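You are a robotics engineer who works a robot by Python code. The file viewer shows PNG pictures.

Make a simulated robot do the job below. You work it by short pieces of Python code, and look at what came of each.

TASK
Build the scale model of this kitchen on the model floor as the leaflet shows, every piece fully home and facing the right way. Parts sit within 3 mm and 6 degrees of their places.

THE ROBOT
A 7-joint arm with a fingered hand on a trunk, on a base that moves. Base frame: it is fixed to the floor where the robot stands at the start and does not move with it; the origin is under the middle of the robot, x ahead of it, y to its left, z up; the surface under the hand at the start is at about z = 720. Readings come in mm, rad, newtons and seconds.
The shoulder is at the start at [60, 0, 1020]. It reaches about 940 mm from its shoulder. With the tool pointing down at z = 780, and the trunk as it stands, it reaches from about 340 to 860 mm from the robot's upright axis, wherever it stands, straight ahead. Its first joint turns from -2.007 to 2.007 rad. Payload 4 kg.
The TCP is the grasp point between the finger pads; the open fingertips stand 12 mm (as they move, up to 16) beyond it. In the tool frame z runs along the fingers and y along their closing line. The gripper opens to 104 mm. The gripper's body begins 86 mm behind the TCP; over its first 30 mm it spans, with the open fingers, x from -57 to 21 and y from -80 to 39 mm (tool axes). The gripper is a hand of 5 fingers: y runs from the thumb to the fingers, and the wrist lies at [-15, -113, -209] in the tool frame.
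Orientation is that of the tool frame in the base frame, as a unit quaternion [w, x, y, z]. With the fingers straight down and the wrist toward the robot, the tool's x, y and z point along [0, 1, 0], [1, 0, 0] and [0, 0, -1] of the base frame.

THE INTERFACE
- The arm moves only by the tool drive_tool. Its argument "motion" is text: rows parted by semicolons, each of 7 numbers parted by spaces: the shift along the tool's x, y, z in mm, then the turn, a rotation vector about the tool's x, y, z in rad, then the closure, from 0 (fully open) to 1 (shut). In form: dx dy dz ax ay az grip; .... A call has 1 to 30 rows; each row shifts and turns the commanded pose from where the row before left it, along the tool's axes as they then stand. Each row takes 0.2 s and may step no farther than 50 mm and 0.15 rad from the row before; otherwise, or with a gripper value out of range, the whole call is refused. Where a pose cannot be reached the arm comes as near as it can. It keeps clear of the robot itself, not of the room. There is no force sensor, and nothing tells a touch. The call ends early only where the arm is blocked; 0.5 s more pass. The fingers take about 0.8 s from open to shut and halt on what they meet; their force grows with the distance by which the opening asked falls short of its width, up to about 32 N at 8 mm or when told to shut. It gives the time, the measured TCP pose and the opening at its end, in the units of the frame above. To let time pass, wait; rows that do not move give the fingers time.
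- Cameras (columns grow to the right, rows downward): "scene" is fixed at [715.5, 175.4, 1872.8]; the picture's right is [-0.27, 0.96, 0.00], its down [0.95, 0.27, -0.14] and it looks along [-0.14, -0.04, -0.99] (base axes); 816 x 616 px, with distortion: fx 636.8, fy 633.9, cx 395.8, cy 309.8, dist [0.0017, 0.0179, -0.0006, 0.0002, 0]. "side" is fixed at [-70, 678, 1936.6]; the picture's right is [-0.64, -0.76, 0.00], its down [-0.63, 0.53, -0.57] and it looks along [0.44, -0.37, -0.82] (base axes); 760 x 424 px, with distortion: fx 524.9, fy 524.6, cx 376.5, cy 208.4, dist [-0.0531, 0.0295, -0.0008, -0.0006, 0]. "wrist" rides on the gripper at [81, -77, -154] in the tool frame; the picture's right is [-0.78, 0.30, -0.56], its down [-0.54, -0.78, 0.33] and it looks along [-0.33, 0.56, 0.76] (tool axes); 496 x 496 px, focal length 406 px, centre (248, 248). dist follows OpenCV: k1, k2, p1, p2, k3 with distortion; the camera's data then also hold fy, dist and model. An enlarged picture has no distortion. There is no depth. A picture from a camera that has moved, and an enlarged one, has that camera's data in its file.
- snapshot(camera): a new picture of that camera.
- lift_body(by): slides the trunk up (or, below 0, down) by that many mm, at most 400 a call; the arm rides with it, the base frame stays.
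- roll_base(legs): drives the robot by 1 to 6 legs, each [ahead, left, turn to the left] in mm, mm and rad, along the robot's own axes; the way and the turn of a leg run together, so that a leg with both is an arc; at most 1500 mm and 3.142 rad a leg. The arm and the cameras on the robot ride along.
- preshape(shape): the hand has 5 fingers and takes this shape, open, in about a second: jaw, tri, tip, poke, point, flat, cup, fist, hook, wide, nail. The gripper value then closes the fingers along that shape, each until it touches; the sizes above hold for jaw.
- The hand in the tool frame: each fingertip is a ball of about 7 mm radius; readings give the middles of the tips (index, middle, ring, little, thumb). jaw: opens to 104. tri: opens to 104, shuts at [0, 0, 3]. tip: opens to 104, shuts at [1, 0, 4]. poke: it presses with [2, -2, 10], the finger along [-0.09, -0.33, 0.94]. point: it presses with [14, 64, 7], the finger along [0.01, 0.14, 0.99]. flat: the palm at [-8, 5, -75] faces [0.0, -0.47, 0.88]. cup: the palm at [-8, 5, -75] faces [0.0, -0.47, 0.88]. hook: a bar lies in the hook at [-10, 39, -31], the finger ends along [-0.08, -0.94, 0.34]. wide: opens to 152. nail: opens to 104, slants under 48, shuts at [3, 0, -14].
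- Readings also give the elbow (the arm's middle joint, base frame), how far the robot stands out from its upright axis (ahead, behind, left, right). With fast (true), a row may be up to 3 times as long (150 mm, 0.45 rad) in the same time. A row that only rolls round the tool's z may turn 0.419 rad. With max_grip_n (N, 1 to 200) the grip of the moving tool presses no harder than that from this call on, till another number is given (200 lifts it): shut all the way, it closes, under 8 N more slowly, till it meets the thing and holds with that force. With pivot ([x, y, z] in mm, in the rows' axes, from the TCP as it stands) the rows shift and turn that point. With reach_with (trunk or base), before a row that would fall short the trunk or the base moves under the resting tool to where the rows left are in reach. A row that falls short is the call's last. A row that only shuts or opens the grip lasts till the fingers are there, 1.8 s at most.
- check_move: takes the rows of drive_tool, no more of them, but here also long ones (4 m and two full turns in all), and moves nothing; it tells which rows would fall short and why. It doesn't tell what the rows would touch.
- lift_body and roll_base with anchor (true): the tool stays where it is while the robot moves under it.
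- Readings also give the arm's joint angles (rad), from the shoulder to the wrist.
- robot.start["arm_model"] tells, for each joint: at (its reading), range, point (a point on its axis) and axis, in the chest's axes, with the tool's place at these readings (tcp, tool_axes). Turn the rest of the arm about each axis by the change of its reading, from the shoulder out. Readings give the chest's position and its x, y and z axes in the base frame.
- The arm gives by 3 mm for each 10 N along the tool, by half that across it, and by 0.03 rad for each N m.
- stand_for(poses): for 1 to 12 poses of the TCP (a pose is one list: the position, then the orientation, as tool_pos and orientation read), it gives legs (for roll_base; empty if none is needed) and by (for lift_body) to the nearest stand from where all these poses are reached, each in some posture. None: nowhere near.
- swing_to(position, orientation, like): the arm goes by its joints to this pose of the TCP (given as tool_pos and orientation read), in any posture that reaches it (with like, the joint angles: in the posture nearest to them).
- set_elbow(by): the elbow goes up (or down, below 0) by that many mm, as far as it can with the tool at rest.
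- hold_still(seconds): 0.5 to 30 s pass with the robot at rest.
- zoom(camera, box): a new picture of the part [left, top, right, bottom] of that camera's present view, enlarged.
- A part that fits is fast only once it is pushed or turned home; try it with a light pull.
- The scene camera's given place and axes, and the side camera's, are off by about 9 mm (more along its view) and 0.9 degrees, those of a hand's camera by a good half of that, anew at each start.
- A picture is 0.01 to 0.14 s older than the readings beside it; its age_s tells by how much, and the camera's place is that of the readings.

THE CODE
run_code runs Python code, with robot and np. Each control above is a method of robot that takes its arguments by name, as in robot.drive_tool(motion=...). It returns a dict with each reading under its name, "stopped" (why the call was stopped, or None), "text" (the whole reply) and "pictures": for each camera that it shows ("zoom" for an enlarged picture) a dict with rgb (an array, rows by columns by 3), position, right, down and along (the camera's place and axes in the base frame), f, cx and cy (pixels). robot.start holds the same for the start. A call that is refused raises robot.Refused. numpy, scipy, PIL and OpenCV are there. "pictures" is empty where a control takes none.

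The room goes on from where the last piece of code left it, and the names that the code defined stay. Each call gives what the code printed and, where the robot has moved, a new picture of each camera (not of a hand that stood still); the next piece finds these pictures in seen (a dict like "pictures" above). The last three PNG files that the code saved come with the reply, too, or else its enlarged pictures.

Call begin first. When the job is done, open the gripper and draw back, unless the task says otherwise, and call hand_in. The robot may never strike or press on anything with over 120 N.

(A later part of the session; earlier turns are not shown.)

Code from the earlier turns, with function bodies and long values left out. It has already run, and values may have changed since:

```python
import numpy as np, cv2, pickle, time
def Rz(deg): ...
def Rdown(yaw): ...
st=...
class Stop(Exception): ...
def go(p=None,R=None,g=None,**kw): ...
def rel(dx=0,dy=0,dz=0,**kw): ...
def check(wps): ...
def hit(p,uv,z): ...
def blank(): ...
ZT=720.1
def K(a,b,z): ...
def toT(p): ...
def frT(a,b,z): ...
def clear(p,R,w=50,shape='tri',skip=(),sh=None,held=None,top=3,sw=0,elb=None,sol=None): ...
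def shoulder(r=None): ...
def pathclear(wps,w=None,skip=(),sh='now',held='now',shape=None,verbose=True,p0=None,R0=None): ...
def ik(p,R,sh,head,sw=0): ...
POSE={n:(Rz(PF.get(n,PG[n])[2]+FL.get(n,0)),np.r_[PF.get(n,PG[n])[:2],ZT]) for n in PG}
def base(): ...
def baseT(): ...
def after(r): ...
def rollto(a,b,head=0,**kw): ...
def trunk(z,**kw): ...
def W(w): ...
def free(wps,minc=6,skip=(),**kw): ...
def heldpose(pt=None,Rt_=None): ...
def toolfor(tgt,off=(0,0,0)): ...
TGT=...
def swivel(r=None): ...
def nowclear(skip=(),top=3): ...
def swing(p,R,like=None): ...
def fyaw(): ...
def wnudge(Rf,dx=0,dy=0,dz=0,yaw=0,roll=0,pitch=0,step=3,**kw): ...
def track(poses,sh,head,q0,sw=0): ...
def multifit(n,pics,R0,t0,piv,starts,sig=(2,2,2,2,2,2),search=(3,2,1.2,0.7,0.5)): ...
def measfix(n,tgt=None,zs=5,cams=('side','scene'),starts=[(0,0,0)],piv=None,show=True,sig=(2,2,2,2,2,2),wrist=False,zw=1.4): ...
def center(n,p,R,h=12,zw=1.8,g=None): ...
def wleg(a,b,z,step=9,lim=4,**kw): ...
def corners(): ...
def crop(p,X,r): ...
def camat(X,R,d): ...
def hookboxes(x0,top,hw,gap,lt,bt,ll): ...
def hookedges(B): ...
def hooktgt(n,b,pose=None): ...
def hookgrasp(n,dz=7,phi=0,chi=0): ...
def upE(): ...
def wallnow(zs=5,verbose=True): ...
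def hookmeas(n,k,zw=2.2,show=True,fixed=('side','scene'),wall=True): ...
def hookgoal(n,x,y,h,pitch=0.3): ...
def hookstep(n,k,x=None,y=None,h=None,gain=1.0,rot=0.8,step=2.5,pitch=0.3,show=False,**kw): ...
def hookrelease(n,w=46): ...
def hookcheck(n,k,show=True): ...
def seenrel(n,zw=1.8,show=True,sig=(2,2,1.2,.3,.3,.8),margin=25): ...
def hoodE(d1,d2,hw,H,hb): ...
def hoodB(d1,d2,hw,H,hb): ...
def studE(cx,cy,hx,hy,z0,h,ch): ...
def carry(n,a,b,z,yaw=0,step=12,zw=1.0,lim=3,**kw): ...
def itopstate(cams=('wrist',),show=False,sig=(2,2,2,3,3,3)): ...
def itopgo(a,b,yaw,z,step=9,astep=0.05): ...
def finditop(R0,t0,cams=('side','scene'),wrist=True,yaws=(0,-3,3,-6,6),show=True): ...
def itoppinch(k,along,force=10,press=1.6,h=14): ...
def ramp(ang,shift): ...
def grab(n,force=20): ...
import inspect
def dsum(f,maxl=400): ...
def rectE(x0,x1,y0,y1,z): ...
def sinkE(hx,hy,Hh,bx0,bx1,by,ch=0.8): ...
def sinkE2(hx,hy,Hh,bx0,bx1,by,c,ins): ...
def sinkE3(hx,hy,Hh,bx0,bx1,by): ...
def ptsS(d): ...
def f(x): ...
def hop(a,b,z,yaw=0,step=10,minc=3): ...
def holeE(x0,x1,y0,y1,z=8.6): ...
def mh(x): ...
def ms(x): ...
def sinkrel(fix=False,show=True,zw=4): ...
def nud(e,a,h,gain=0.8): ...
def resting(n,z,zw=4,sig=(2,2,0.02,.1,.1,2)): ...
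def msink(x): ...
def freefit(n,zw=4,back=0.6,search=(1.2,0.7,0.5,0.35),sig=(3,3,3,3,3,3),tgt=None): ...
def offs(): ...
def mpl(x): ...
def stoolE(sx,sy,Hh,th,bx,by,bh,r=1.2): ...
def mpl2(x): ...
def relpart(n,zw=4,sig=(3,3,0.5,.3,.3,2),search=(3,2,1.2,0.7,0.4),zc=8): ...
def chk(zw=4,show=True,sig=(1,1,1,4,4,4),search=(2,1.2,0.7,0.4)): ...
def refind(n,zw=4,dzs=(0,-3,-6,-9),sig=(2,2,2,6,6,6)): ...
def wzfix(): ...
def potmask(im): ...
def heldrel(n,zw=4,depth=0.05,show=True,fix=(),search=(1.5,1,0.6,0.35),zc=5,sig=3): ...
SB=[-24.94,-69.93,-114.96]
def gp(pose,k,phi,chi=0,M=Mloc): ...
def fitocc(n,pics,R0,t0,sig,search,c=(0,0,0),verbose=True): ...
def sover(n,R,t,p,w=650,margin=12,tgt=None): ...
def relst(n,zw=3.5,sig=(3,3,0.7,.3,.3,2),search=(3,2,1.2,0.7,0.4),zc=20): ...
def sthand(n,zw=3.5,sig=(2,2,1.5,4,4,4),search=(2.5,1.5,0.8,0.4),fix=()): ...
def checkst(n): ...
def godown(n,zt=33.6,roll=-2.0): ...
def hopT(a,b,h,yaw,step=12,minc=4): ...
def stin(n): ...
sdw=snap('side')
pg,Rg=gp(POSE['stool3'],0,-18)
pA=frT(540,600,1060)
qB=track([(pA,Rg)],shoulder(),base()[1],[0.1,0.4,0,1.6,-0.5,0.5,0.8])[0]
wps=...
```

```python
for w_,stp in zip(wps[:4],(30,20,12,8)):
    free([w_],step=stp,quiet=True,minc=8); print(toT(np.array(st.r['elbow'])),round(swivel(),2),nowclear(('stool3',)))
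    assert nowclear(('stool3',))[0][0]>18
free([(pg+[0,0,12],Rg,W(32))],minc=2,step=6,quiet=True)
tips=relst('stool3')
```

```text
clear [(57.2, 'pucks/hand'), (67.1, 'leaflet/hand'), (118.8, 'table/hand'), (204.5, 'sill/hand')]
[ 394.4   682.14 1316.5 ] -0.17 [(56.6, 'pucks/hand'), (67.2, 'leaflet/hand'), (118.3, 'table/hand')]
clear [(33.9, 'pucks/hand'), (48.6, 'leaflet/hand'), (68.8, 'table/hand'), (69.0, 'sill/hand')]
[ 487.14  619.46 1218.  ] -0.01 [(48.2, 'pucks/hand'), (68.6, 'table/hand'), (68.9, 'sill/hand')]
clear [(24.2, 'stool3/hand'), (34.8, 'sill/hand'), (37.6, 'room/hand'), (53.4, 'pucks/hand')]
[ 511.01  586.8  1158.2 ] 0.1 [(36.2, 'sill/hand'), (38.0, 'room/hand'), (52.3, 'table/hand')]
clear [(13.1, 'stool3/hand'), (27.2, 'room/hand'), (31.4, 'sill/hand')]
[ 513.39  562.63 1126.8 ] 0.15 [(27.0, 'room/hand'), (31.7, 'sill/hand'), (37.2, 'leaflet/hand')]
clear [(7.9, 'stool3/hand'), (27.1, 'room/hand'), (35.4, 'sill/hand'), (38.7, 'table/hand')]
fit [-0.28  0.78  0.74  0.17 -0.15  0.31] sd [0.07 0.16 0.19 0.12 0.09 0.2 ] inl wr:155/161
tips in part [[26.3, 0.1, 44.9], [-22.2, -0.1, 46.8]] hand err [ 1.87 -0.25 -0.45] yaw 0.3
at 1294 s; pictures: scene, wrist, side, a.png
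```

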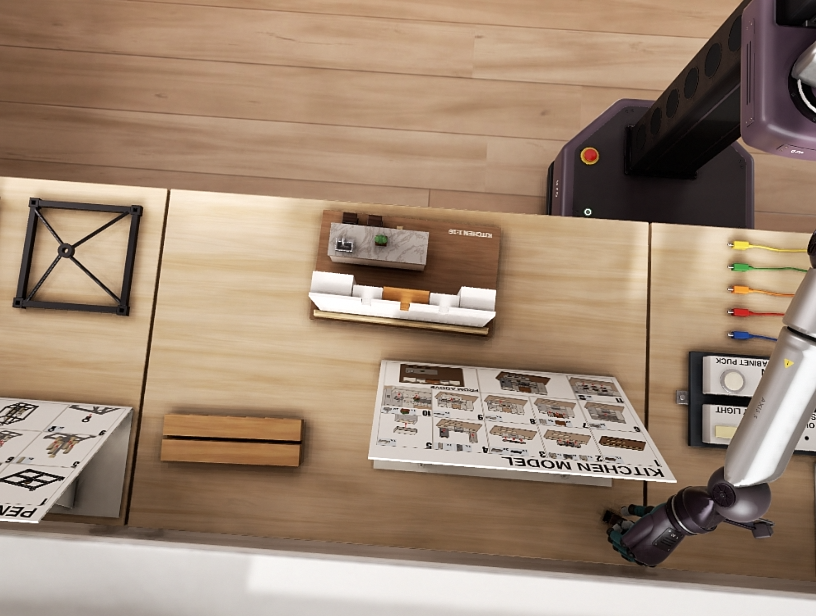

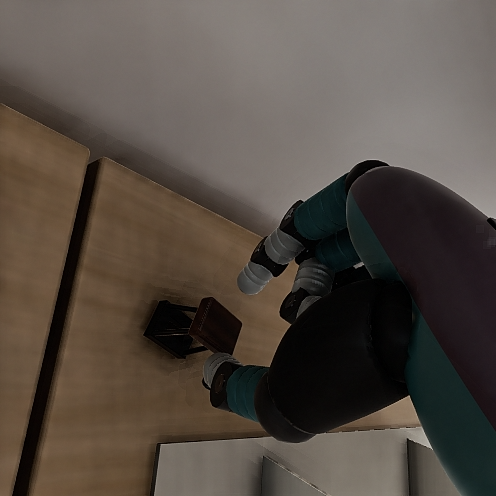

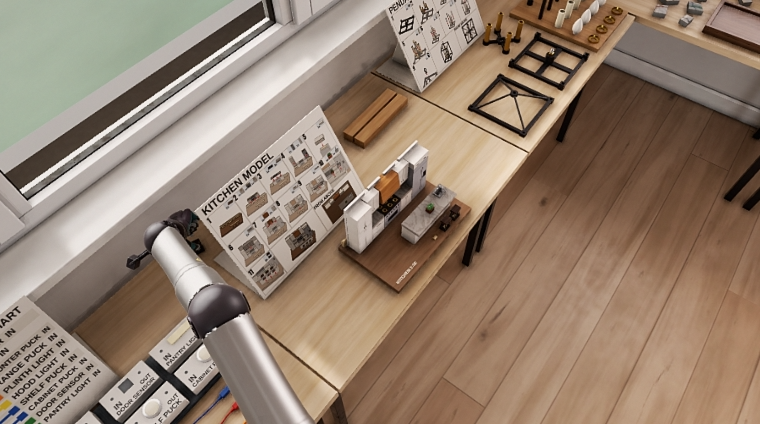

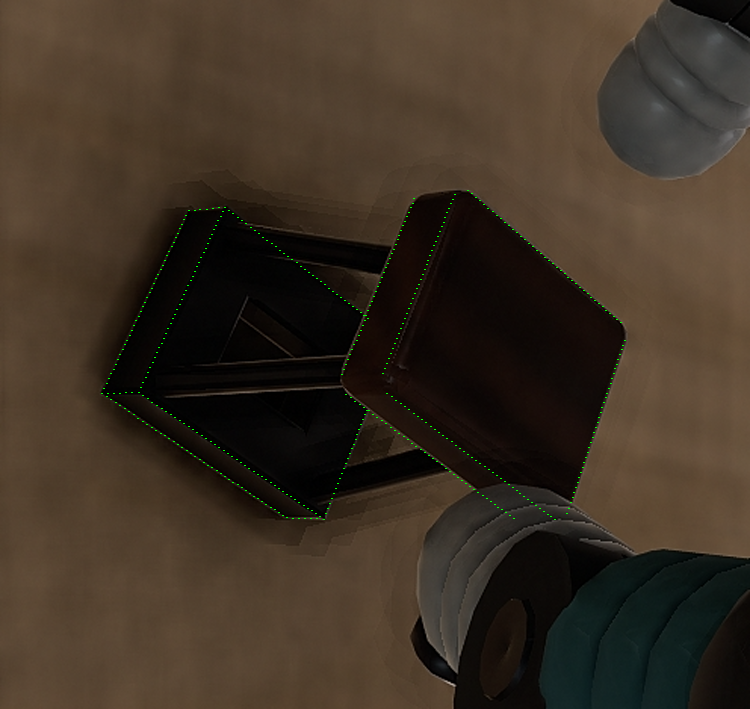

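```python
def godown(n,zt=33.6,roll=-2.0,pitch=0):
    Rp=POSE[n][0]; tips=relst(n); m=tips.mean(0)
    wnudge(Rp,dx=-m[0],dy=-m[1],dz=zt-m[2],roll=roll,pitch=pitch,step=4)
    for i in range(4):
        tips=relst(n); m=tips.mean(0)
        if abs(m[0])<1.3 and abs(m[1])<1.5 and abs(m[2]-zt)<0.95: return True
        wnudge(Rp,dx=-m[0]*0.7,dy=-m[1]*0.7,dz=(zt-m[2])*0.7,step=2)
    return False
if godown('stool3',zt=33.5,roll=0,pitch=-2.3):
    POSE['stool3']=relst.pose
    grab('stool3',6)
    sthand('stool3')
    rel(dz=8,step=3,quiet=True)
    sthand('stool3')
```

```text
fit [-0.28  0.78  0.74  0.18 -0.14  0.31] sd [0.07 0.16 0.19 0.12 0.09 0.2 ] inl wr:155/161
tips in part [[26.3, 0.1, 44.9], [-22.2, -0.1, 46.8]] hand err [ 1.87 -0.25 -0.45] yaw 0.3
fit [-1.82  0.87  1.19  0.1   0.03  0.08] sd [0.09 0.17 0.19 0.12 0.09 0.21] inl wr:157/170
tips in part [[23.1, 0.9, 33.4], [-25.4, 0.5, 33.4]] hand err [ 0.83  0.69 -0.55] yaw 0.1
grip w 19.5 [[0.9, 15.2, 4.0], [-7.5, -3.0, -57.0], [0.0, -16.5, 2.3]]
fit [ 0.59  1.37 -0.32 -0.08  0.03  0.56] sd [0.13 0.21 0.21 0.15 0.19 0.24] inl wr:123/130
 K [331.14 400.   -16.52] deg [  0.12   0.   -18.07] tips [[15.2, 0.5, 33.3], [-16.5, 0.5, 33.9]] turn [-0.16 -0.07 -0.54] w 19.5
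fit [-0.22  0.84  0.69  0.31  0.07 -0.26] sd [0.1  0.18 0.18 0.13 0.15 0.21] inl wr:117/134
 K [332.18 398.81 -10.29] deg [  0.43   0.03 -18.34] tips [[15.5, -0.3, 32.6], [-16.2, -0.4, 33.2]] turn [0.19 0.28 0.23] w 19.5
at 1299 s; pictures: scene, wrist, side, a.png
```

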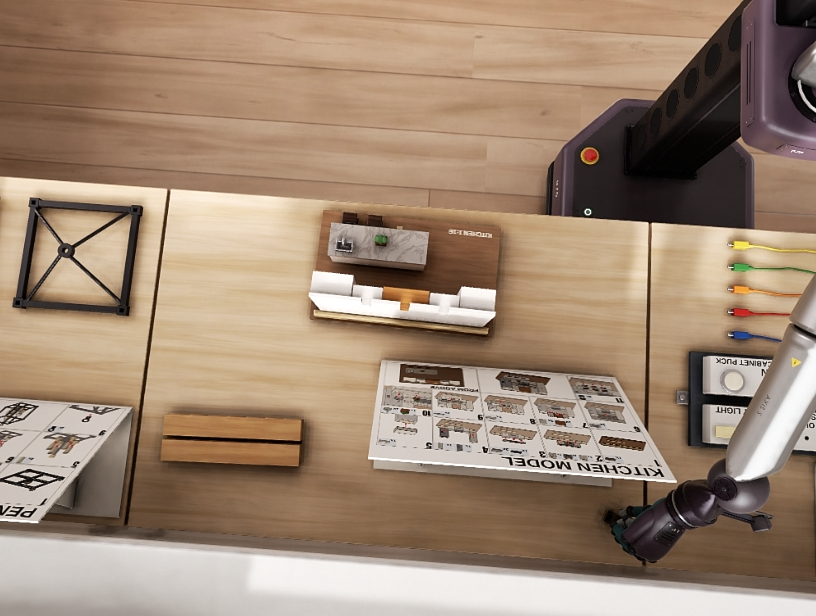

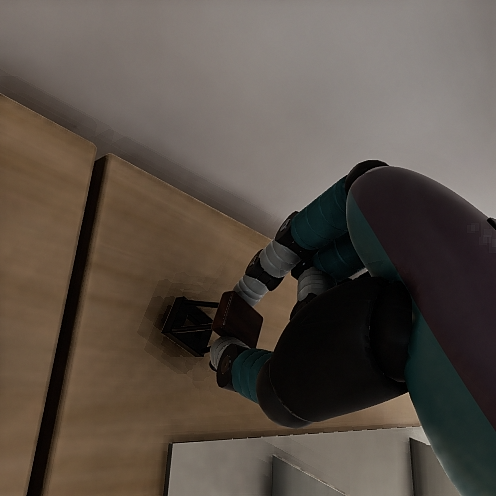

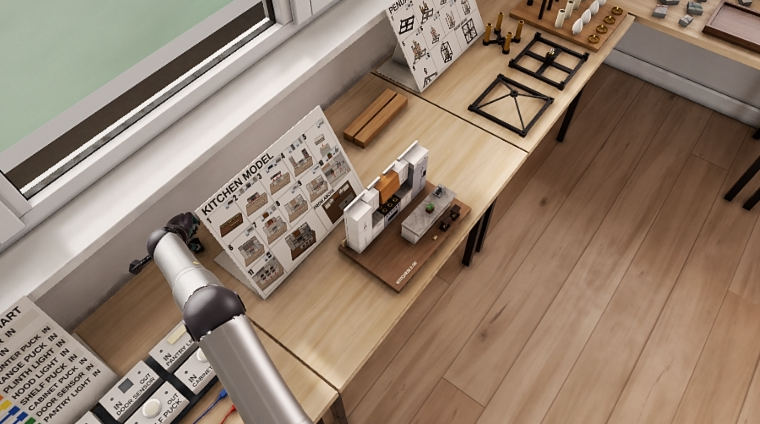

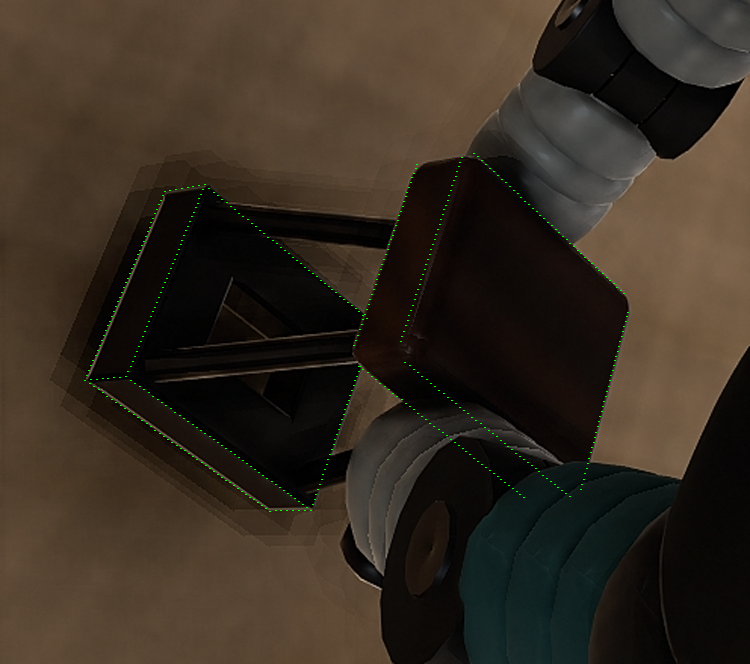

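```python
y0=np.degrees(np.arctan2(POSE['stool3'][0][1,0],POSE['stool3'][0][0,0]))
for bb,h in [(470,14),(480,14),(490,14),(490,25),(500,25)]:
    out=[]
    for a in (880,850,800,750,700,650,620):
        p_,R_=toolfor((Rz(y0),frT(a,bb,ZT+h)))
        out.append(clear(p_,R_,26,'tip',skip=('table',),sh=shoulder(),held=st.held)[0])
    print(bb,h,out)
route=[(905,450,12,y0),(860,485,20,y0),(750,488,20,y0),(630,485,20,y0),(560,440,12,y0+10)]
wps=[(*toolfor((Rz(yw),frT(a,b,ZT+h))),1.0) for a,b,h,yw in route]
c=check(wps); print(track([(w[0],w[1]) for w in wps],shoulder(),base()[1],st.r['joint angles']))
blank()
```

```text
470 14 [(51.9, 'leaflet/held'), (40.0, 'pucks/hand'), (29.5, 'pucks/hand'), (28.2, 'leaflet/hand'), (16.3, 'leaflet/hand'), (29.5, 'pucks/hand'), (36.8, 'pucks/hand')]
480 14 [(57.9, 'pucks/hand'), (35.3, 'pucks/hand'), (23.6, 'pucks/hand'), (23.6, 'pucks/hand'), (17.3, 'pucks/held'), (23.6, 'pucks/hand'), (31.8, 'pucks/hand')]
490 14 [(55.7, 'pucks/hand'), (32.1, 'pucks/hand'), (16.4, 'pucks/hand'), (16.4, 'pucks/hand'), (9.2, 'pucks/held'), (16.4, 'pucks/hand'), (25.2, 'pucks/hand')]
490 25 [(55.8, 'sill/hand'), (39.5, 'pucks/hand'), (21.7, 'pucks/hand'), (21.7, 'pucks/hand'), (18.7, 'pucks/held'), (21.7, 'pucks/hand'), (28.1, 'pucks/held')]
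500 25 [(55.8, 'sill/hand'), (35.1, 'pucks/hand'), (12.8, 'pucks/hand'), (12.8, 'pucks/hand'), (12.8, 'pucks/hand'), (12.8, 'pucks/hand'), (19.4, 'pucks/held')]
every row is in reach
fingertips at the last pose, as now bent (base frame): [[469.0, 551.0, 763.0], [448.0, 561.0, 824.0], [446.0, 548.0, 837.0], [445.0, 538.0, 845.0], [438.0, 550.0, 764.0]]
[[ 0.21  1.23  0.    0.9  -0.84  0.49  0.7 ]
 [ 0.16  1.07  0.    1.19 -1.09  0.44  1.01]
 [ 0.19  0.86  0.    1.67 -1.71  0.37  1.66]
 [ 0.27  0.69  0.    2.07 -2.34  0.45  2.26]
 [ 0.55  0.67 -0.    2.24 -3.12  0.51  2.65]]
at 1299 s; pictures: scene, wrist, side
```

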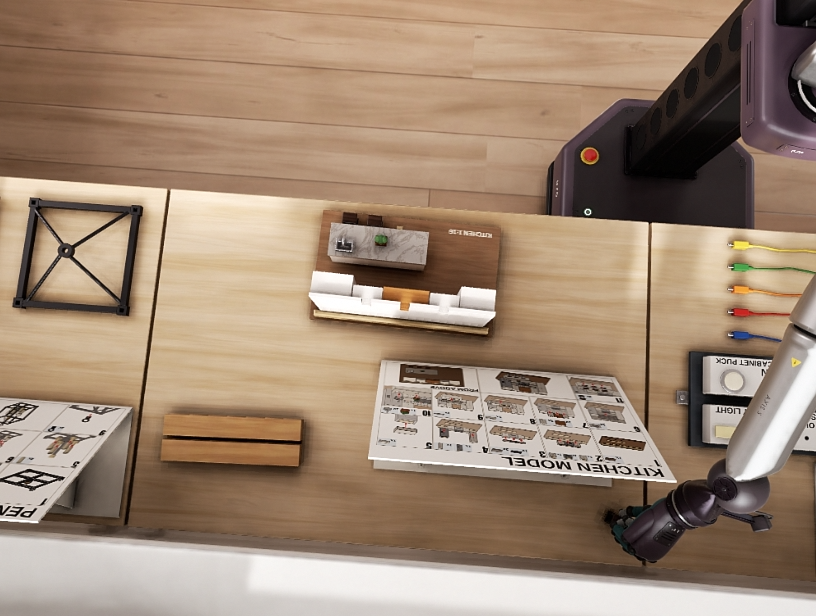

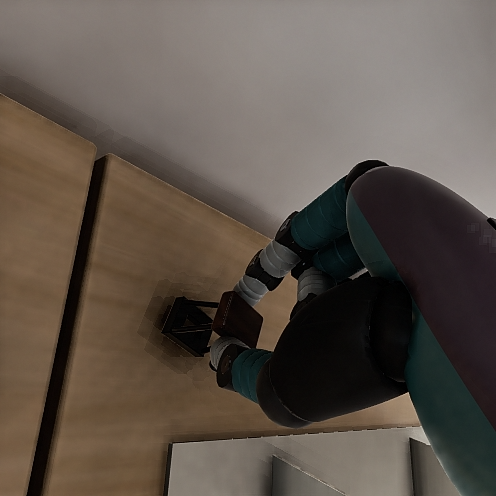

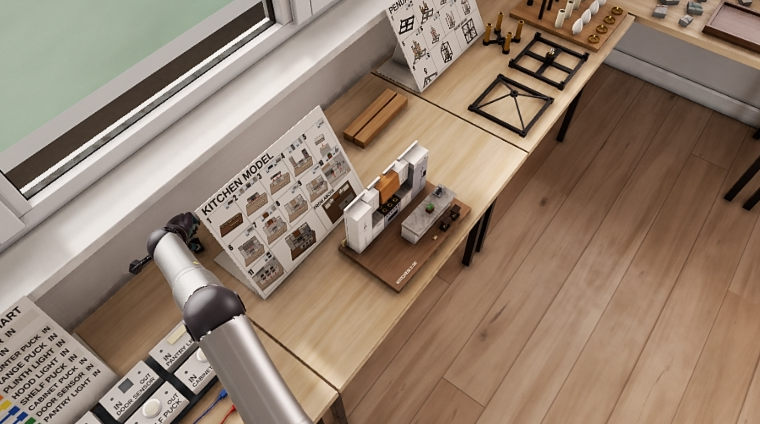

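```python
for a,b,h in [(905,445,10),(865,478,24),(760,481,24)]:
    hopT(a,b,h,y0,step=10)
    sthand('stool3',sig=(1.5,1.5,1,4,4,4)); print(nowclear(('table',)),st.r['joint angles'])
    if not sthand.ok: raise Stop('moved')
after(robot.roll_base(legs=[[-175,0,0]]))
print(baseT(),toT(st.p),nowclear(('table',)))
sthand('stool3',sig=(1.5,1.5,1,4,4,4))
```

```text
clear [(9.5, 'table/held'), (33.5, 'room/hand'), (36.8, 'leaflet/held')]
fit [ 0.24 -0.81 -0.64 -0.11 -0.07  0.37] sd [0.12 0.2  0.19 0.17 0.18 0.21] inl wr:120/133
 K [320.98 430.6   -9.78] deg [ -0.19  -0.07 -17.99] tips [[15.2, 0.4, 33.2], [-16.6, 0.4, 33.9]] turn [-0.2  -0.08 -0.33] w 19.5
[(40.4, 'leaflet/held'), (40.6, 'room/hand'), (51.0, 'sill/hand')] [0.227, 1.225, 0.037, 0.904, -0.89, 0.489, 0.721]
clear [(11.3, 'table/held'), (40.8, 'leaflet/held'), (45.9, 'room/hand'), (53.2, 'pucks/hand')]
fit [-0.3   0.84  0.58 -0.01 -0.26 -0.27] sd [0.12 0.2  0.2  0.13 0.19 0.24] inl wr:116/134
 K [280.52 466.26   6.41] deg [ -0.15  -0.57 -18.63] tips [[15.6, -0.3, 32.6], [-16.1, -0.4, 33.3]] turn [-0.16  0.02  0.34] w 19.5
[(51.2, 'pucks/hand'), (60.0, 'leaflet/held'), (68.6, 'sill/hand')] [0.113, 1.077, -0.093, 1.169, -0.935, 0.405, 0.916]
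clear [(24.0, 'table/held'), (30.0, 'pucks/hand'), (39.5, 'leaflet/hand'), (59.5, 'leaflet/held')]
fit [ 0.18 -0.85 -0.37  0.71  0.04  0.2 ] sd [0.11 0.19 0.19 0.12 0.15 0.2 ] inl wr:116/133
 K [176.09 464.11   5.43] deg [  0.47  -0.01 -18.38] tips [[15.3, 0.4, 33.0], [-16.4, 0.4, 33.7]] turn [ 0.08  0.71 -0.21] w 19.5
[(28.4, 'pucks/hand'), (40.5, 'leaflet/hand'), (111.5, 'strut/hand')] [-0.145, 0.93, -0.473, 1.623, -1.096, 0.098, 1.292]
(array([-41.38, 668.11]), np.float64(0.08528663973052986)) [582.52 482.8  781.5 ] [(43.6, 'pucks/held'), (99.0, 'leaflet/hand'), (178.9, 'strut/hand')]
fit [-0.01  0.3   0.07 -0.56  0.02 -0.25] sd [0.11 0.18 0.17 0.14 0.16 0.2 ] inl wr:117/133
 K [ -0.93 458.42   5.26] deg [ -0.11  -0.08 -18.65] tips [[15.4, 0.2, 32.9], [-16.4, 0.1, 33.6]] turn [ 0.01 -0.57  0.23] w 19.5
at 1307 s; pictures: scene, wrist, side, a.png
```

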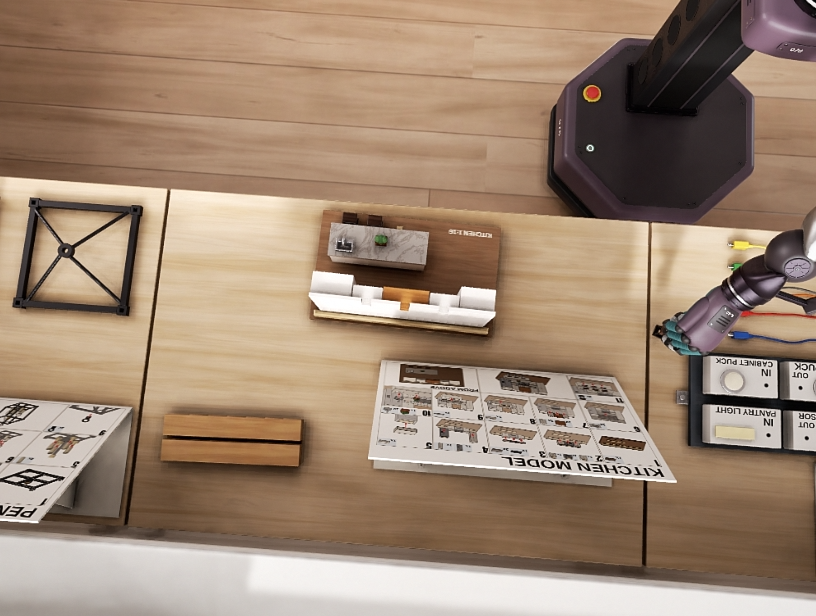

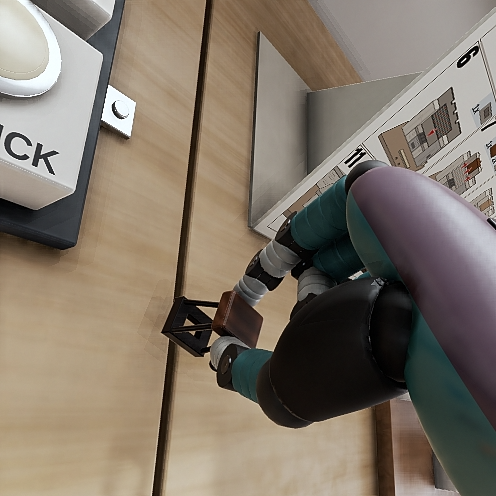

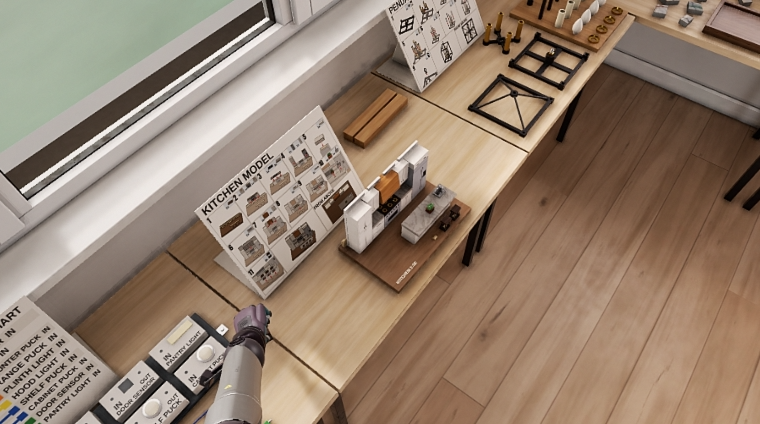

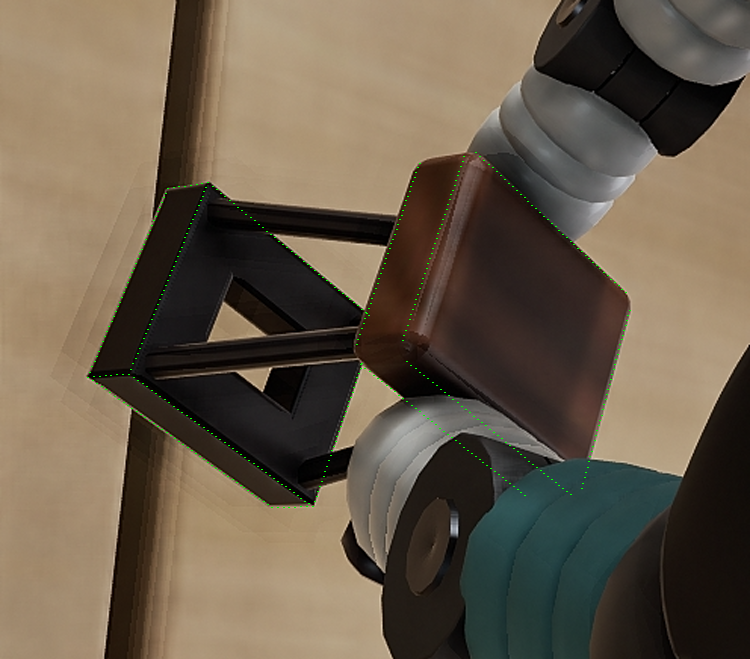

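```python
after(robot.roll_base(legs=[[-10,-150,0]]))
print(baseT(),toT(st.p),nowclear(('table',)))
sthand('stool3',sig=(1.5,1.5,1,4,4,4))
R,t=heldpose(st.p,st.R); a,b,_z=toT(t)
wps=[(*toolfor((Rz(y0+d),frT(a,b,ZT+h))),1.0) for d,h in [(0,10),(10,10),(20,10),(35,10),(35,0)]]
c=check(wps); print(track([(w[0],w[1]) for w in wps],shoulder(),base()[1],st.r['joint angles']), swivel())
```

```text
(array([-53.53, 517.21]), np.float64(-0.029304919295634946)) [574.74 335.97 780.8 ] [(81.1, 'leaflet/hand'), (117.7, 'strut/hand'), (123.1, 'pucks/hand')]
fit [ 0.35 -0.32 -0.59 -0.34  0.19 -0.13] sd [0.1  0.19 0.19 0.14 0.14 0.22] inl wr:122/134
 K [ -4.69 311.4    4.39] deg [ -0.49   0.17 -18.56] tips [[15.0, 0.5, 33.5], [-16.8, 0.3, 34.2]] turn [ 0.17 -0.37  0.07] w 19.5
every row is in reach
fingertips at the last pose, as now bent (base frame): [[503.0, 456.0, 753.0], [480.0, 456.0, 814.0], [484.0, 443.0, 826.0], [488.0, 434.0, 835.0], [476.0, 442.0, 754.0]]
[[ 0.19  0.89  0.    1.62 -1.68  0.36  1.63]
 [ 0.24  0.88  0.    1.66 -2.05  0.24  1.83]
 [ 0.29  0.87 -0.    1.68 -2.72  0.16  2.32]
 [ 0.36  0.87 -0.    1.67 -4.02  0.21  3.36]
 [ 0.36  0.9  -0.    1.67 -3.96  0.22  3.29]] -0.3754577346436039
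at 1308 s; pictures: scene, wrist, side, a.png
```

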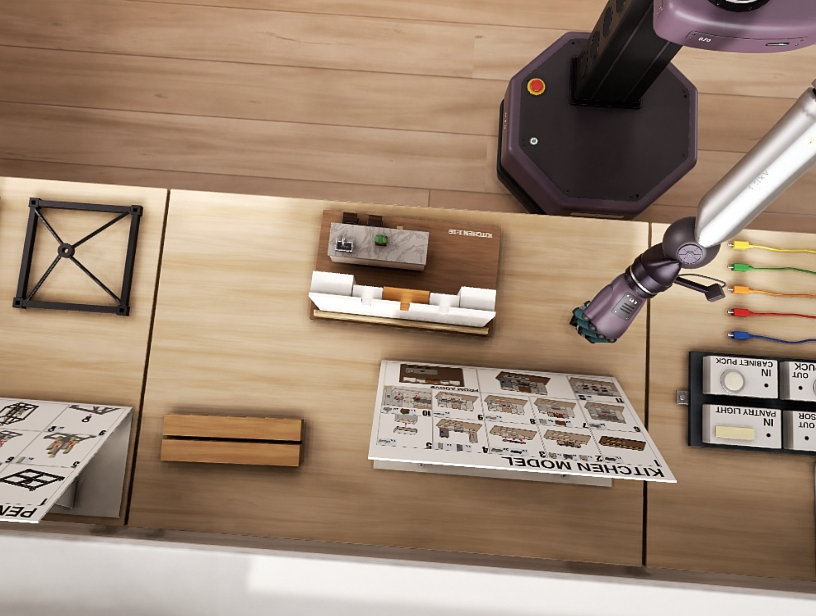

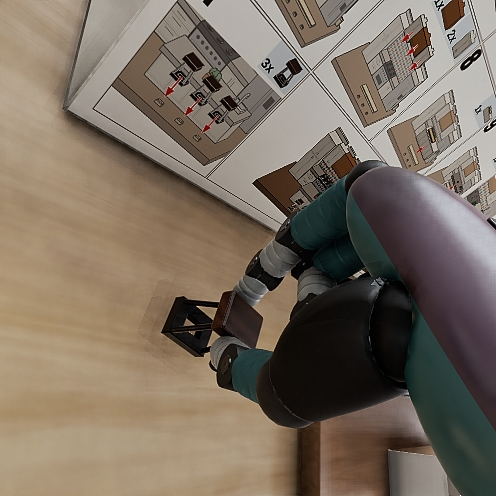

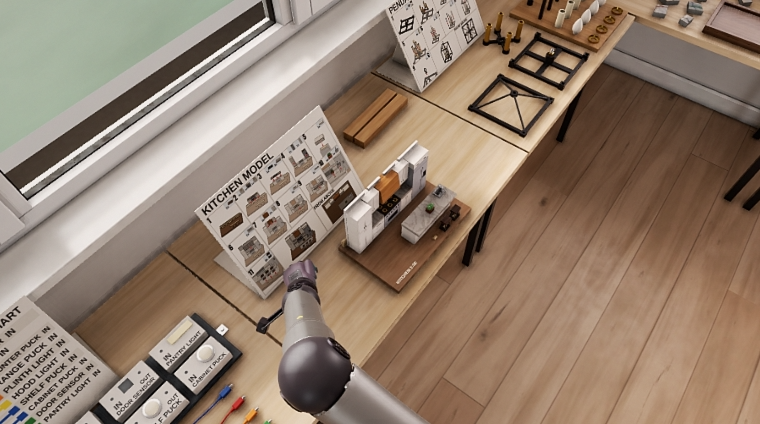

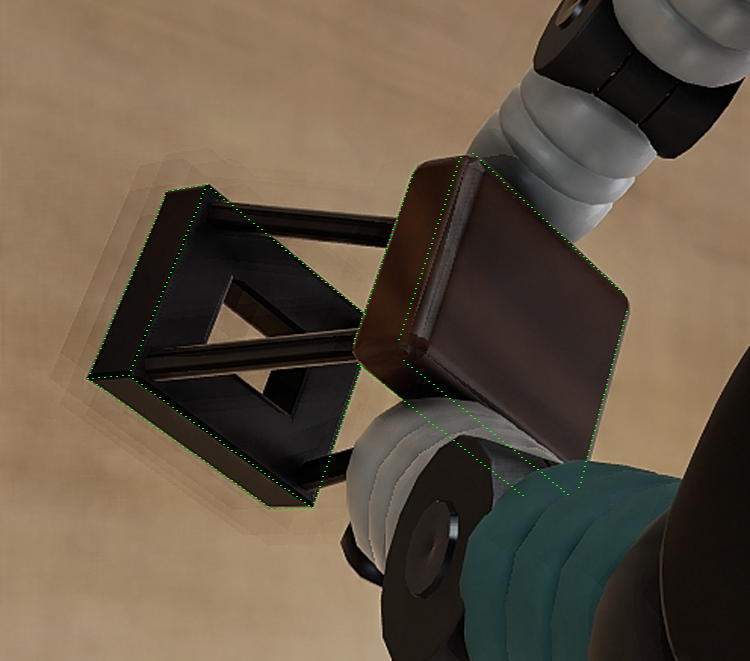

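```python
hopT(560,330,6,y0,step=8)
sthand('stool3',sig=(1.5,1.5,1,4,4,4))
rel(dz=-(POSE['stool3'][1][2]-ZT)+0.1,step=2,quiet=True)
sthand('stool3',sig=(1.5,1.5,1,4,4,4))
if POSE['stool3'][1][2]-ZT>1.3: rel(dz=-(POSE['stool3'][1][2]-ZT)+0.2,step=2,quiet=True)
go(g=W(38),quiet=True); st.held=None; robot.hold_still(seconds=0.5)
R,t=POSE['stool3']; POSE['stool3']=(Rz(np.degrees(np.arctan2(R[1,0],R[0,0]))),np.r_[t[:2],ZT])
rel(dz=25,step=8,quiet=True)
free([(st.p+[0,0,70],st.R,st.g)],quiet=True)
trunk(900,anchor=True)
print(st.r['joint angles'],swivel(),nowclear())
pg,Rg=gp(POSE['stool3'],270,15); pg2,Rg2=gp(TGT['stool3'],270,15)
wps=[(frT(540,340,850),Rdown(-45),W(38)),(pg+[0,0,60],Rg,W(38)),(pg,Rg,W(38)),(K(-146,230,30),Rg2,W(38)),(K(-146,200,55),Rg2,W(38)),(K(-146,SB[0],55),Rg2,W(38)),(pg2,Rg2,W(38))]
c=check(wps); print(track([(w[0],w[1]) for w in wps],shoulder(),base()[1],st.r['joint angles'])); print(pathclear(wps[:2]))
```

```text
clear [(6.0, 'table/held'), (84.2, 'leaflet/held'), (85.8, 'leaflet/hand'), (120.8, 'pucks/hand')]
fit [ 0.1  -0.26 -0.22  0.06  0.    0.  ] sd [0.1  0.19 0.18 0.16 0.13 0.22] inl wr:120/134
 K [-19.56 304.8  -13.08] deg [ -0.11   0.16 -18.36] tips [[14.8, 0.8, 33.8], [-16.9, 0.6, 34.4]] turn [ 0.01  0.06 -0.01] w 19.5
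fit [-0.14  0.38  0.54 -0.11 -0.14 -0.04] sd [0.11 0.2  0.19 0.14 0.14 0.22] inl wr:119/134
 K [-19.23 305.   -17.39] deg [ -0.22  -0.04 -18.2 ] tips [[15.0, 0.4, 33.2], [-16.7, 0.2, 33.9]] turn [-0.13 -0.09  0.09] w 19.5
clear [(25.8, 'stool3/hand'), (59.0, 'table/hand'), (95.4, 'leaflet/hand'), (122.7, 'pantry/hand')]
chest [-160.1, 497.4, 900.9] tcp [475.3 440.  852. ]
[0.281, 0.459, 0.084, 1.599, -0.792, 0.546, 0.616] 0.038425290046556405 [(84.5, 'stool3/hand'), (120.3, 'pantry/hand'), (120.6, 'table/hand')]
every row is in reach
fingertips at the last pose, as now bent (base frame): [[419.0, 69.0, 771.0], [393.0, 94.0, 819.0], [374.0, 94.0, 822.0], [362.0, 94.0, 825.0], [409.0, 121.0, 773.0]]
[[ 0.2   0.45  0.    1.58 -0.69  0.75  1.23]
 [ 0.12  0.67  0.    1.38 -0.77  1.15  2.24]
 [ 0.12  0.76  0.    1.42 -0.81  1.06  2.35]
 [ 0.39  0.43  0.    1.96 -1.12  0.58  2.22]
 [ 0.46  0.4   0.    1.9  -1.02  0.58  2.04]
 [ 0.86  0.71  0.    1.39 -0.6   0.47  1.3 ]
 [ 0.85  0.74  0.    1.39 -0.65  0.45  1.35]]
clear [(50.7, 'stool3/hand'), (87.1, 'table/hand'), (117.7, 'pantry/hand'), (122.9, 'leaflet/hand')]
[(50.7, 'stool3/hand'), (87.1, 'table/hand'), (117.7, 'pantry/hand'), (122.9, 'leaflet/hand')]
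at 1318 s; pictures: scene, wrist, side, a.png
```

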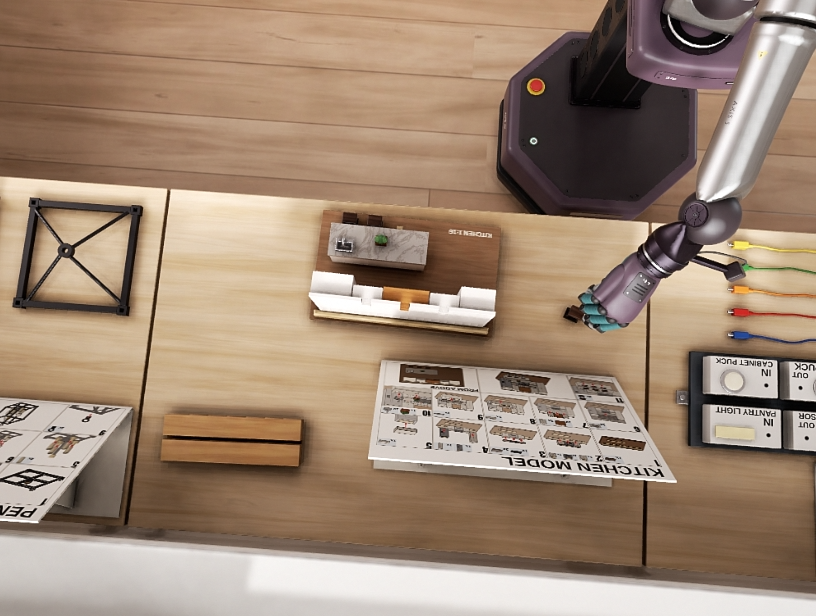

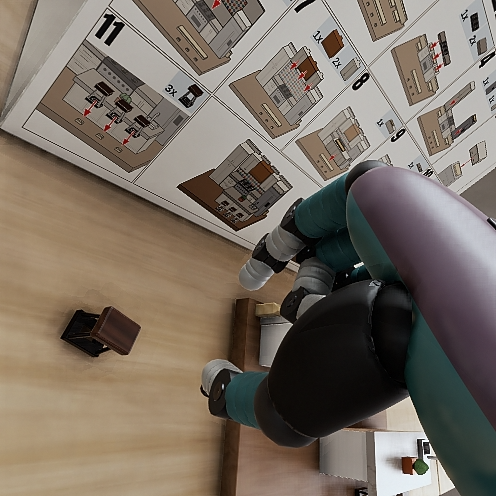

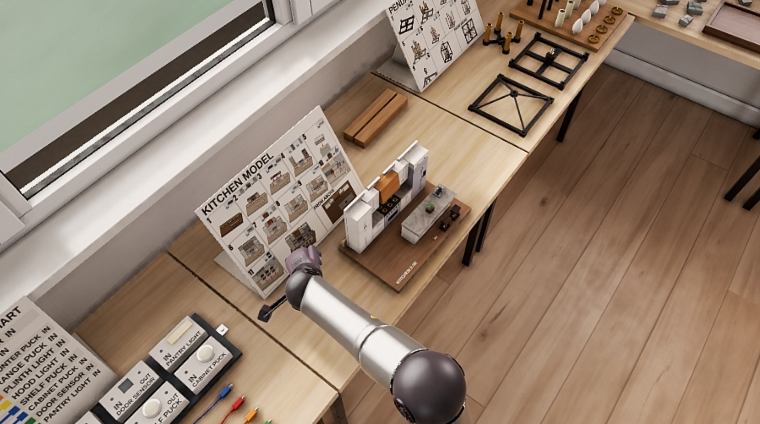

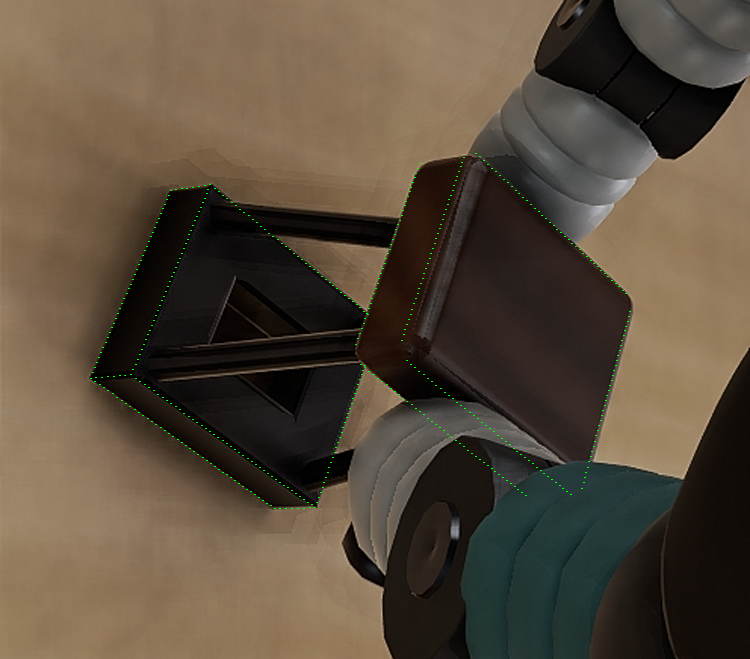

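```python
free(wps[:2],quiet=True); print(st.r['joint angles'],st.r['elbow'])
free([(pg+[0,0,30],Rg,W(38)),(pg+[0,0,12],Rg,W(38))],minc=2,step=12,quiet=True)
if godown('stool3',zt=33.9):
    POSE['stool3']=relst.pose
    grab('stool3',6)
    sthand('stool3')
    rel(dz=7,step=3,quiet=True)
    sthand('stool3')
```

```text
clear [(50.7, 'stool3/hand'), (87.1, 'table/hand'), (117.7, 'pantry/hand'), (122.9, 'leaflet/hand')]
[-0.061, 0.675, -0.271, 1.384, -0.593, 1.084, 2.149] [109.6, 569.3, 1173.5]
clear [(8.2, 'stool3/hand'), (39.1, 'table/hand'), (99.0, 'leaflet/hand')]
fit [ 0.49 -0.88 -0.17 -0.05 -0.02 -0.36] sd [0.06 0.11 0.28 0.12 0.07 0.15] inl wr:132/132
tips in part [[-0.3, -25.3, 43.6], [-1.2, 27.2, 46.2]] hand err [ 0.    1.   -1.09] yaw -0.4
fit [ 0.5  -0.85  0.04 -0.18 -0.09 -0.27] sd [0.07 0.14 0.3  0.13 0.08 0.16] inl wr:129/132
tips in part [[1.1, -26.0, 33.1], [0.3, 26.5, 34.0]] hand err [ 0.68  1.29 -1.42] yaw -0.3
grip w 24.9 [[1.0, 17.0, 3.5], [-7.7, -2.6, -56.4], [-0.6, -19.6, 2.2]]
fit [-0.4   0.3  -0.81  0.87 -0.4   0.1 ] sd [0.1  0.19 0.37 0.27 0.09 0.16] inl wr:94/95
 K [-19.02 304.75 -18.55] deg [  0.69  -0.52 -18.45] tips [[2.7, -16.9, 34.6], [0.6, 19.7, 33.8]] turn [0.91 0.28 0.15] w 24.9
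fit [ 0.01  0.05  0.04 -0.1   0.05 -0.11] sd [0.1  0.2  0.36 0.3  0.11 0.18] inl wr:94/96
 K [-17.67 305.16 -11.04] deg [  0.64  -0.43 -18.56] tips [[2.7, -16.9, 34.5], [0.5, 19.6, 33.8]] turn [-0.13 -0.04  0.08] w 24.9
at 1327 s; pictures: scene, wrist, side, a.png
```

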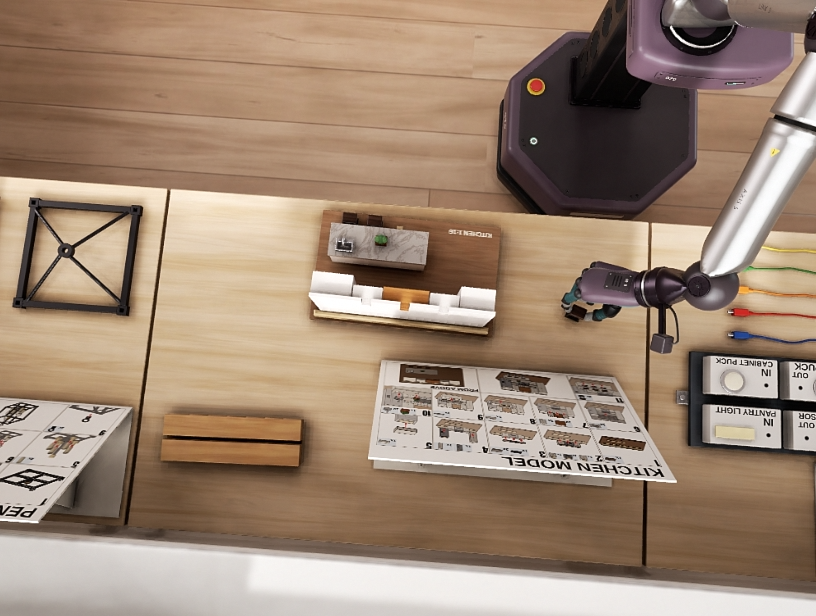

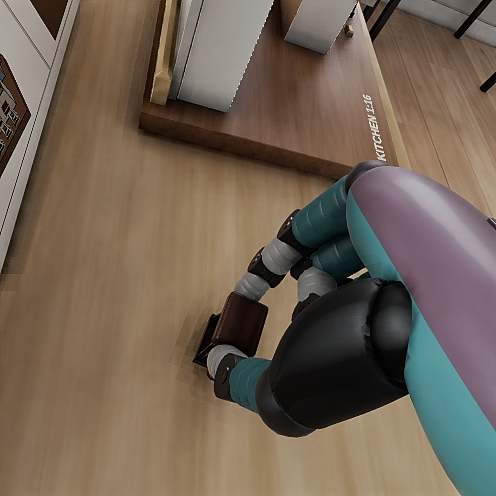

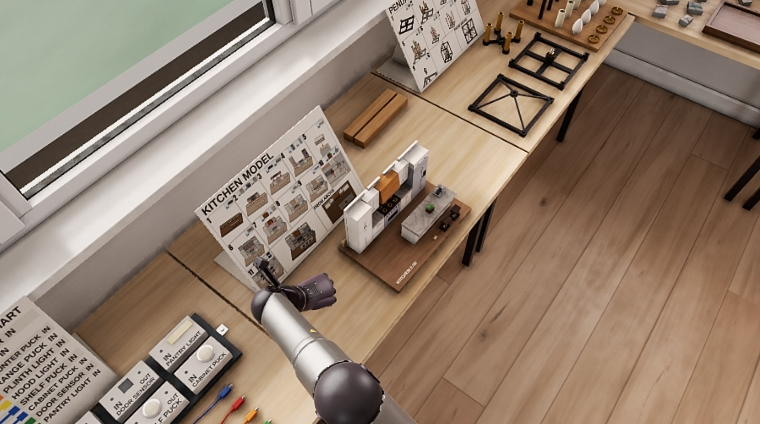

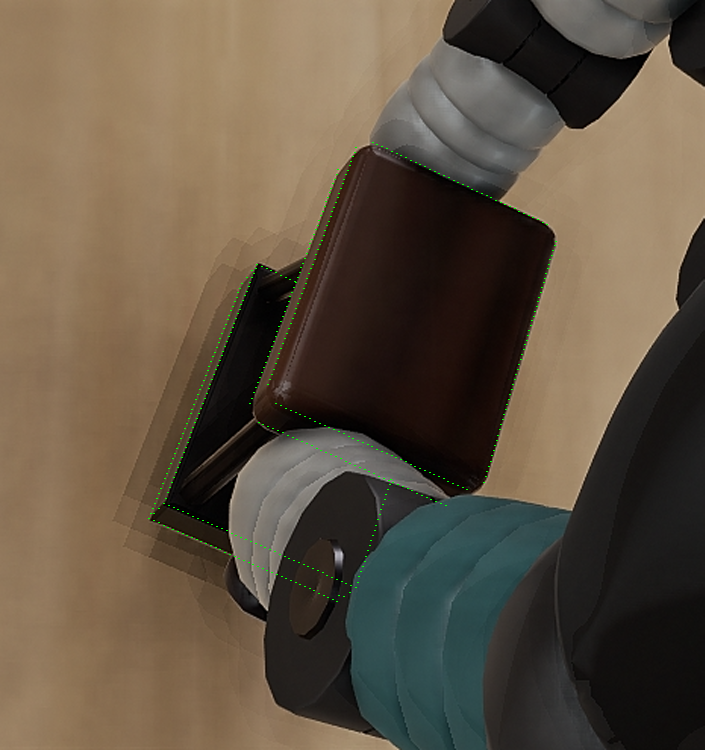

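```python
for a,b,z,yw in [(-80,280,-9,-8),(-146,215,-8,0),(-146,200,10,0),(-147,80,8,0),(-147,15,13,0)]:
    hop(a,b,z,yaw=yw,step=12,minc=4)
    sthand('stool3',sig=(1.5,1.5,1,4,4,4))
    if not sthand.ok: raise Stop('moved')
hop(-143.05,SB[0],12.5,step=6,minc=3)
heldrel('stool3',zw=3.5,depth=1.0,zc=15,fix=('scene',)); print(st.r['joint angles'])
```

```text
clear [(8.0, 'table/held'), (93.6, 'floor/hand'), (101.9, 'leaflet/held'), (120.8, 'pantry/hand')]
fit [ 0.06  0.17  0.28 -0.16  0.02  0.05] sd [0.07 0.2  0.34 0.29 0.09 0.18] inl wr:93/96
 K [-78.19 280.46 -11.12] deg [ 0.05  0.02 -8.07] tips [[2.6, -17.1, 34.2], [0.5, 19.5, 33.6]] turn [-0.14 -0.02 -0.09] w 24.9
clear [(9.1, 'table/held'), (36.6, 'floor/hand'), (118.1, 'pantry/hand')]
fit [-0.55 -0.05 -0.26 -2.54  0.28  2.61] sd [0.05 0.28 0.38 0.39 0.1  0.22] inl wr:89/90
 K [-146.55  213.71   -9.75] deg [-2.43  0.55  2.43] tips [[2.4, -17.3, 33.8], [2.2, 18.5, 33.7]] turn [-1.69 -0.64 -3.18] w 22.7
clear [(13.7, 'table/held'), (29.7, 'floor/held'), (36.9, 'floor/hand'), (124.8, 'pantry/hand')]
fit [ 0.32  0.83 -0.09 -0.88 -0.58 -1.58] sd [0.05 0.25 0.39 0.38 0.09 0.21] inl wr:88/91
 K [-144.44  199.92    7.93] deg [-0.89 -0.48 -1.72] tips [[2.4, -18.0, 33.5], [1.8, 18.4, 33.8]] turn [-1.34  0.45  1.27] w 22.8
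clear [(8.0, 'floor/held'), (24.8, 'itop/hand'), (26.0, 'table/held'), (122.7, 'pantry/hand')]
fit [-0.02  0.02 -0.12 -0.16 -0.1  -0.01] sd [0.05 0.24 0.38 0.37 0.1  0.22] inl wr:90/92
 K [-146.3    80.12    6.91] deg [-0.44 -0.14 -0.15] tips [[2.4, -18.0, 33.6], [1.8, 18.4, 34.0]] turn [-0.17  0.07 -0.04] w 22.8
clear [(8.5, 'floor/held'), (11.9, 'itop/held'), (12.8, 'itop/hand'), (25.0, 'island/held')]
fit [ 0.06 -0.71 -0.12  2.7   0.44  0.99] sd [0.05 0.25 0.38 0.4  0.1  0.21] inl wr:88/93
 K [-144.72   16.13   11.92] deg [ 2.8  -0.14  0.92] tips [[1.1, -18.3, 33.5], [0.8, 18.8, 34.8]] turn [ 2.9  -0.   -0.25] w 21.8
clear [(8.4, 'itop/held'), (9.4, 'stool2/hand'), (12.4, 'floor/held'), (22.5, 'island/held')]
locfloor [ 0.38 -0.34 -0.3   1.04  0.55  1.1 ] inl 0.74 of 507 sd [0.04 0.06 0.15]
fit [-0.56  0.16  0.15  0.79  0.29 -2.55] sd [0.06 0.07 0.25 0.26 0.17 0.21] inl wr:67/81 sc:56/62
stool3 off [ 1.01 -0.42 12.7 ] deg [ 0.72  0.2  -2.54] tool-cmd [ 0.49 -0.33  0.37] view [-0.2  -0.38 -0.9 ] w 20.5
[0.761, 0.717, -0.117, 1.396, -0.574, 0.45, 1.344]
at 1339 s; pictures: scene, wrist, side, a.png
```

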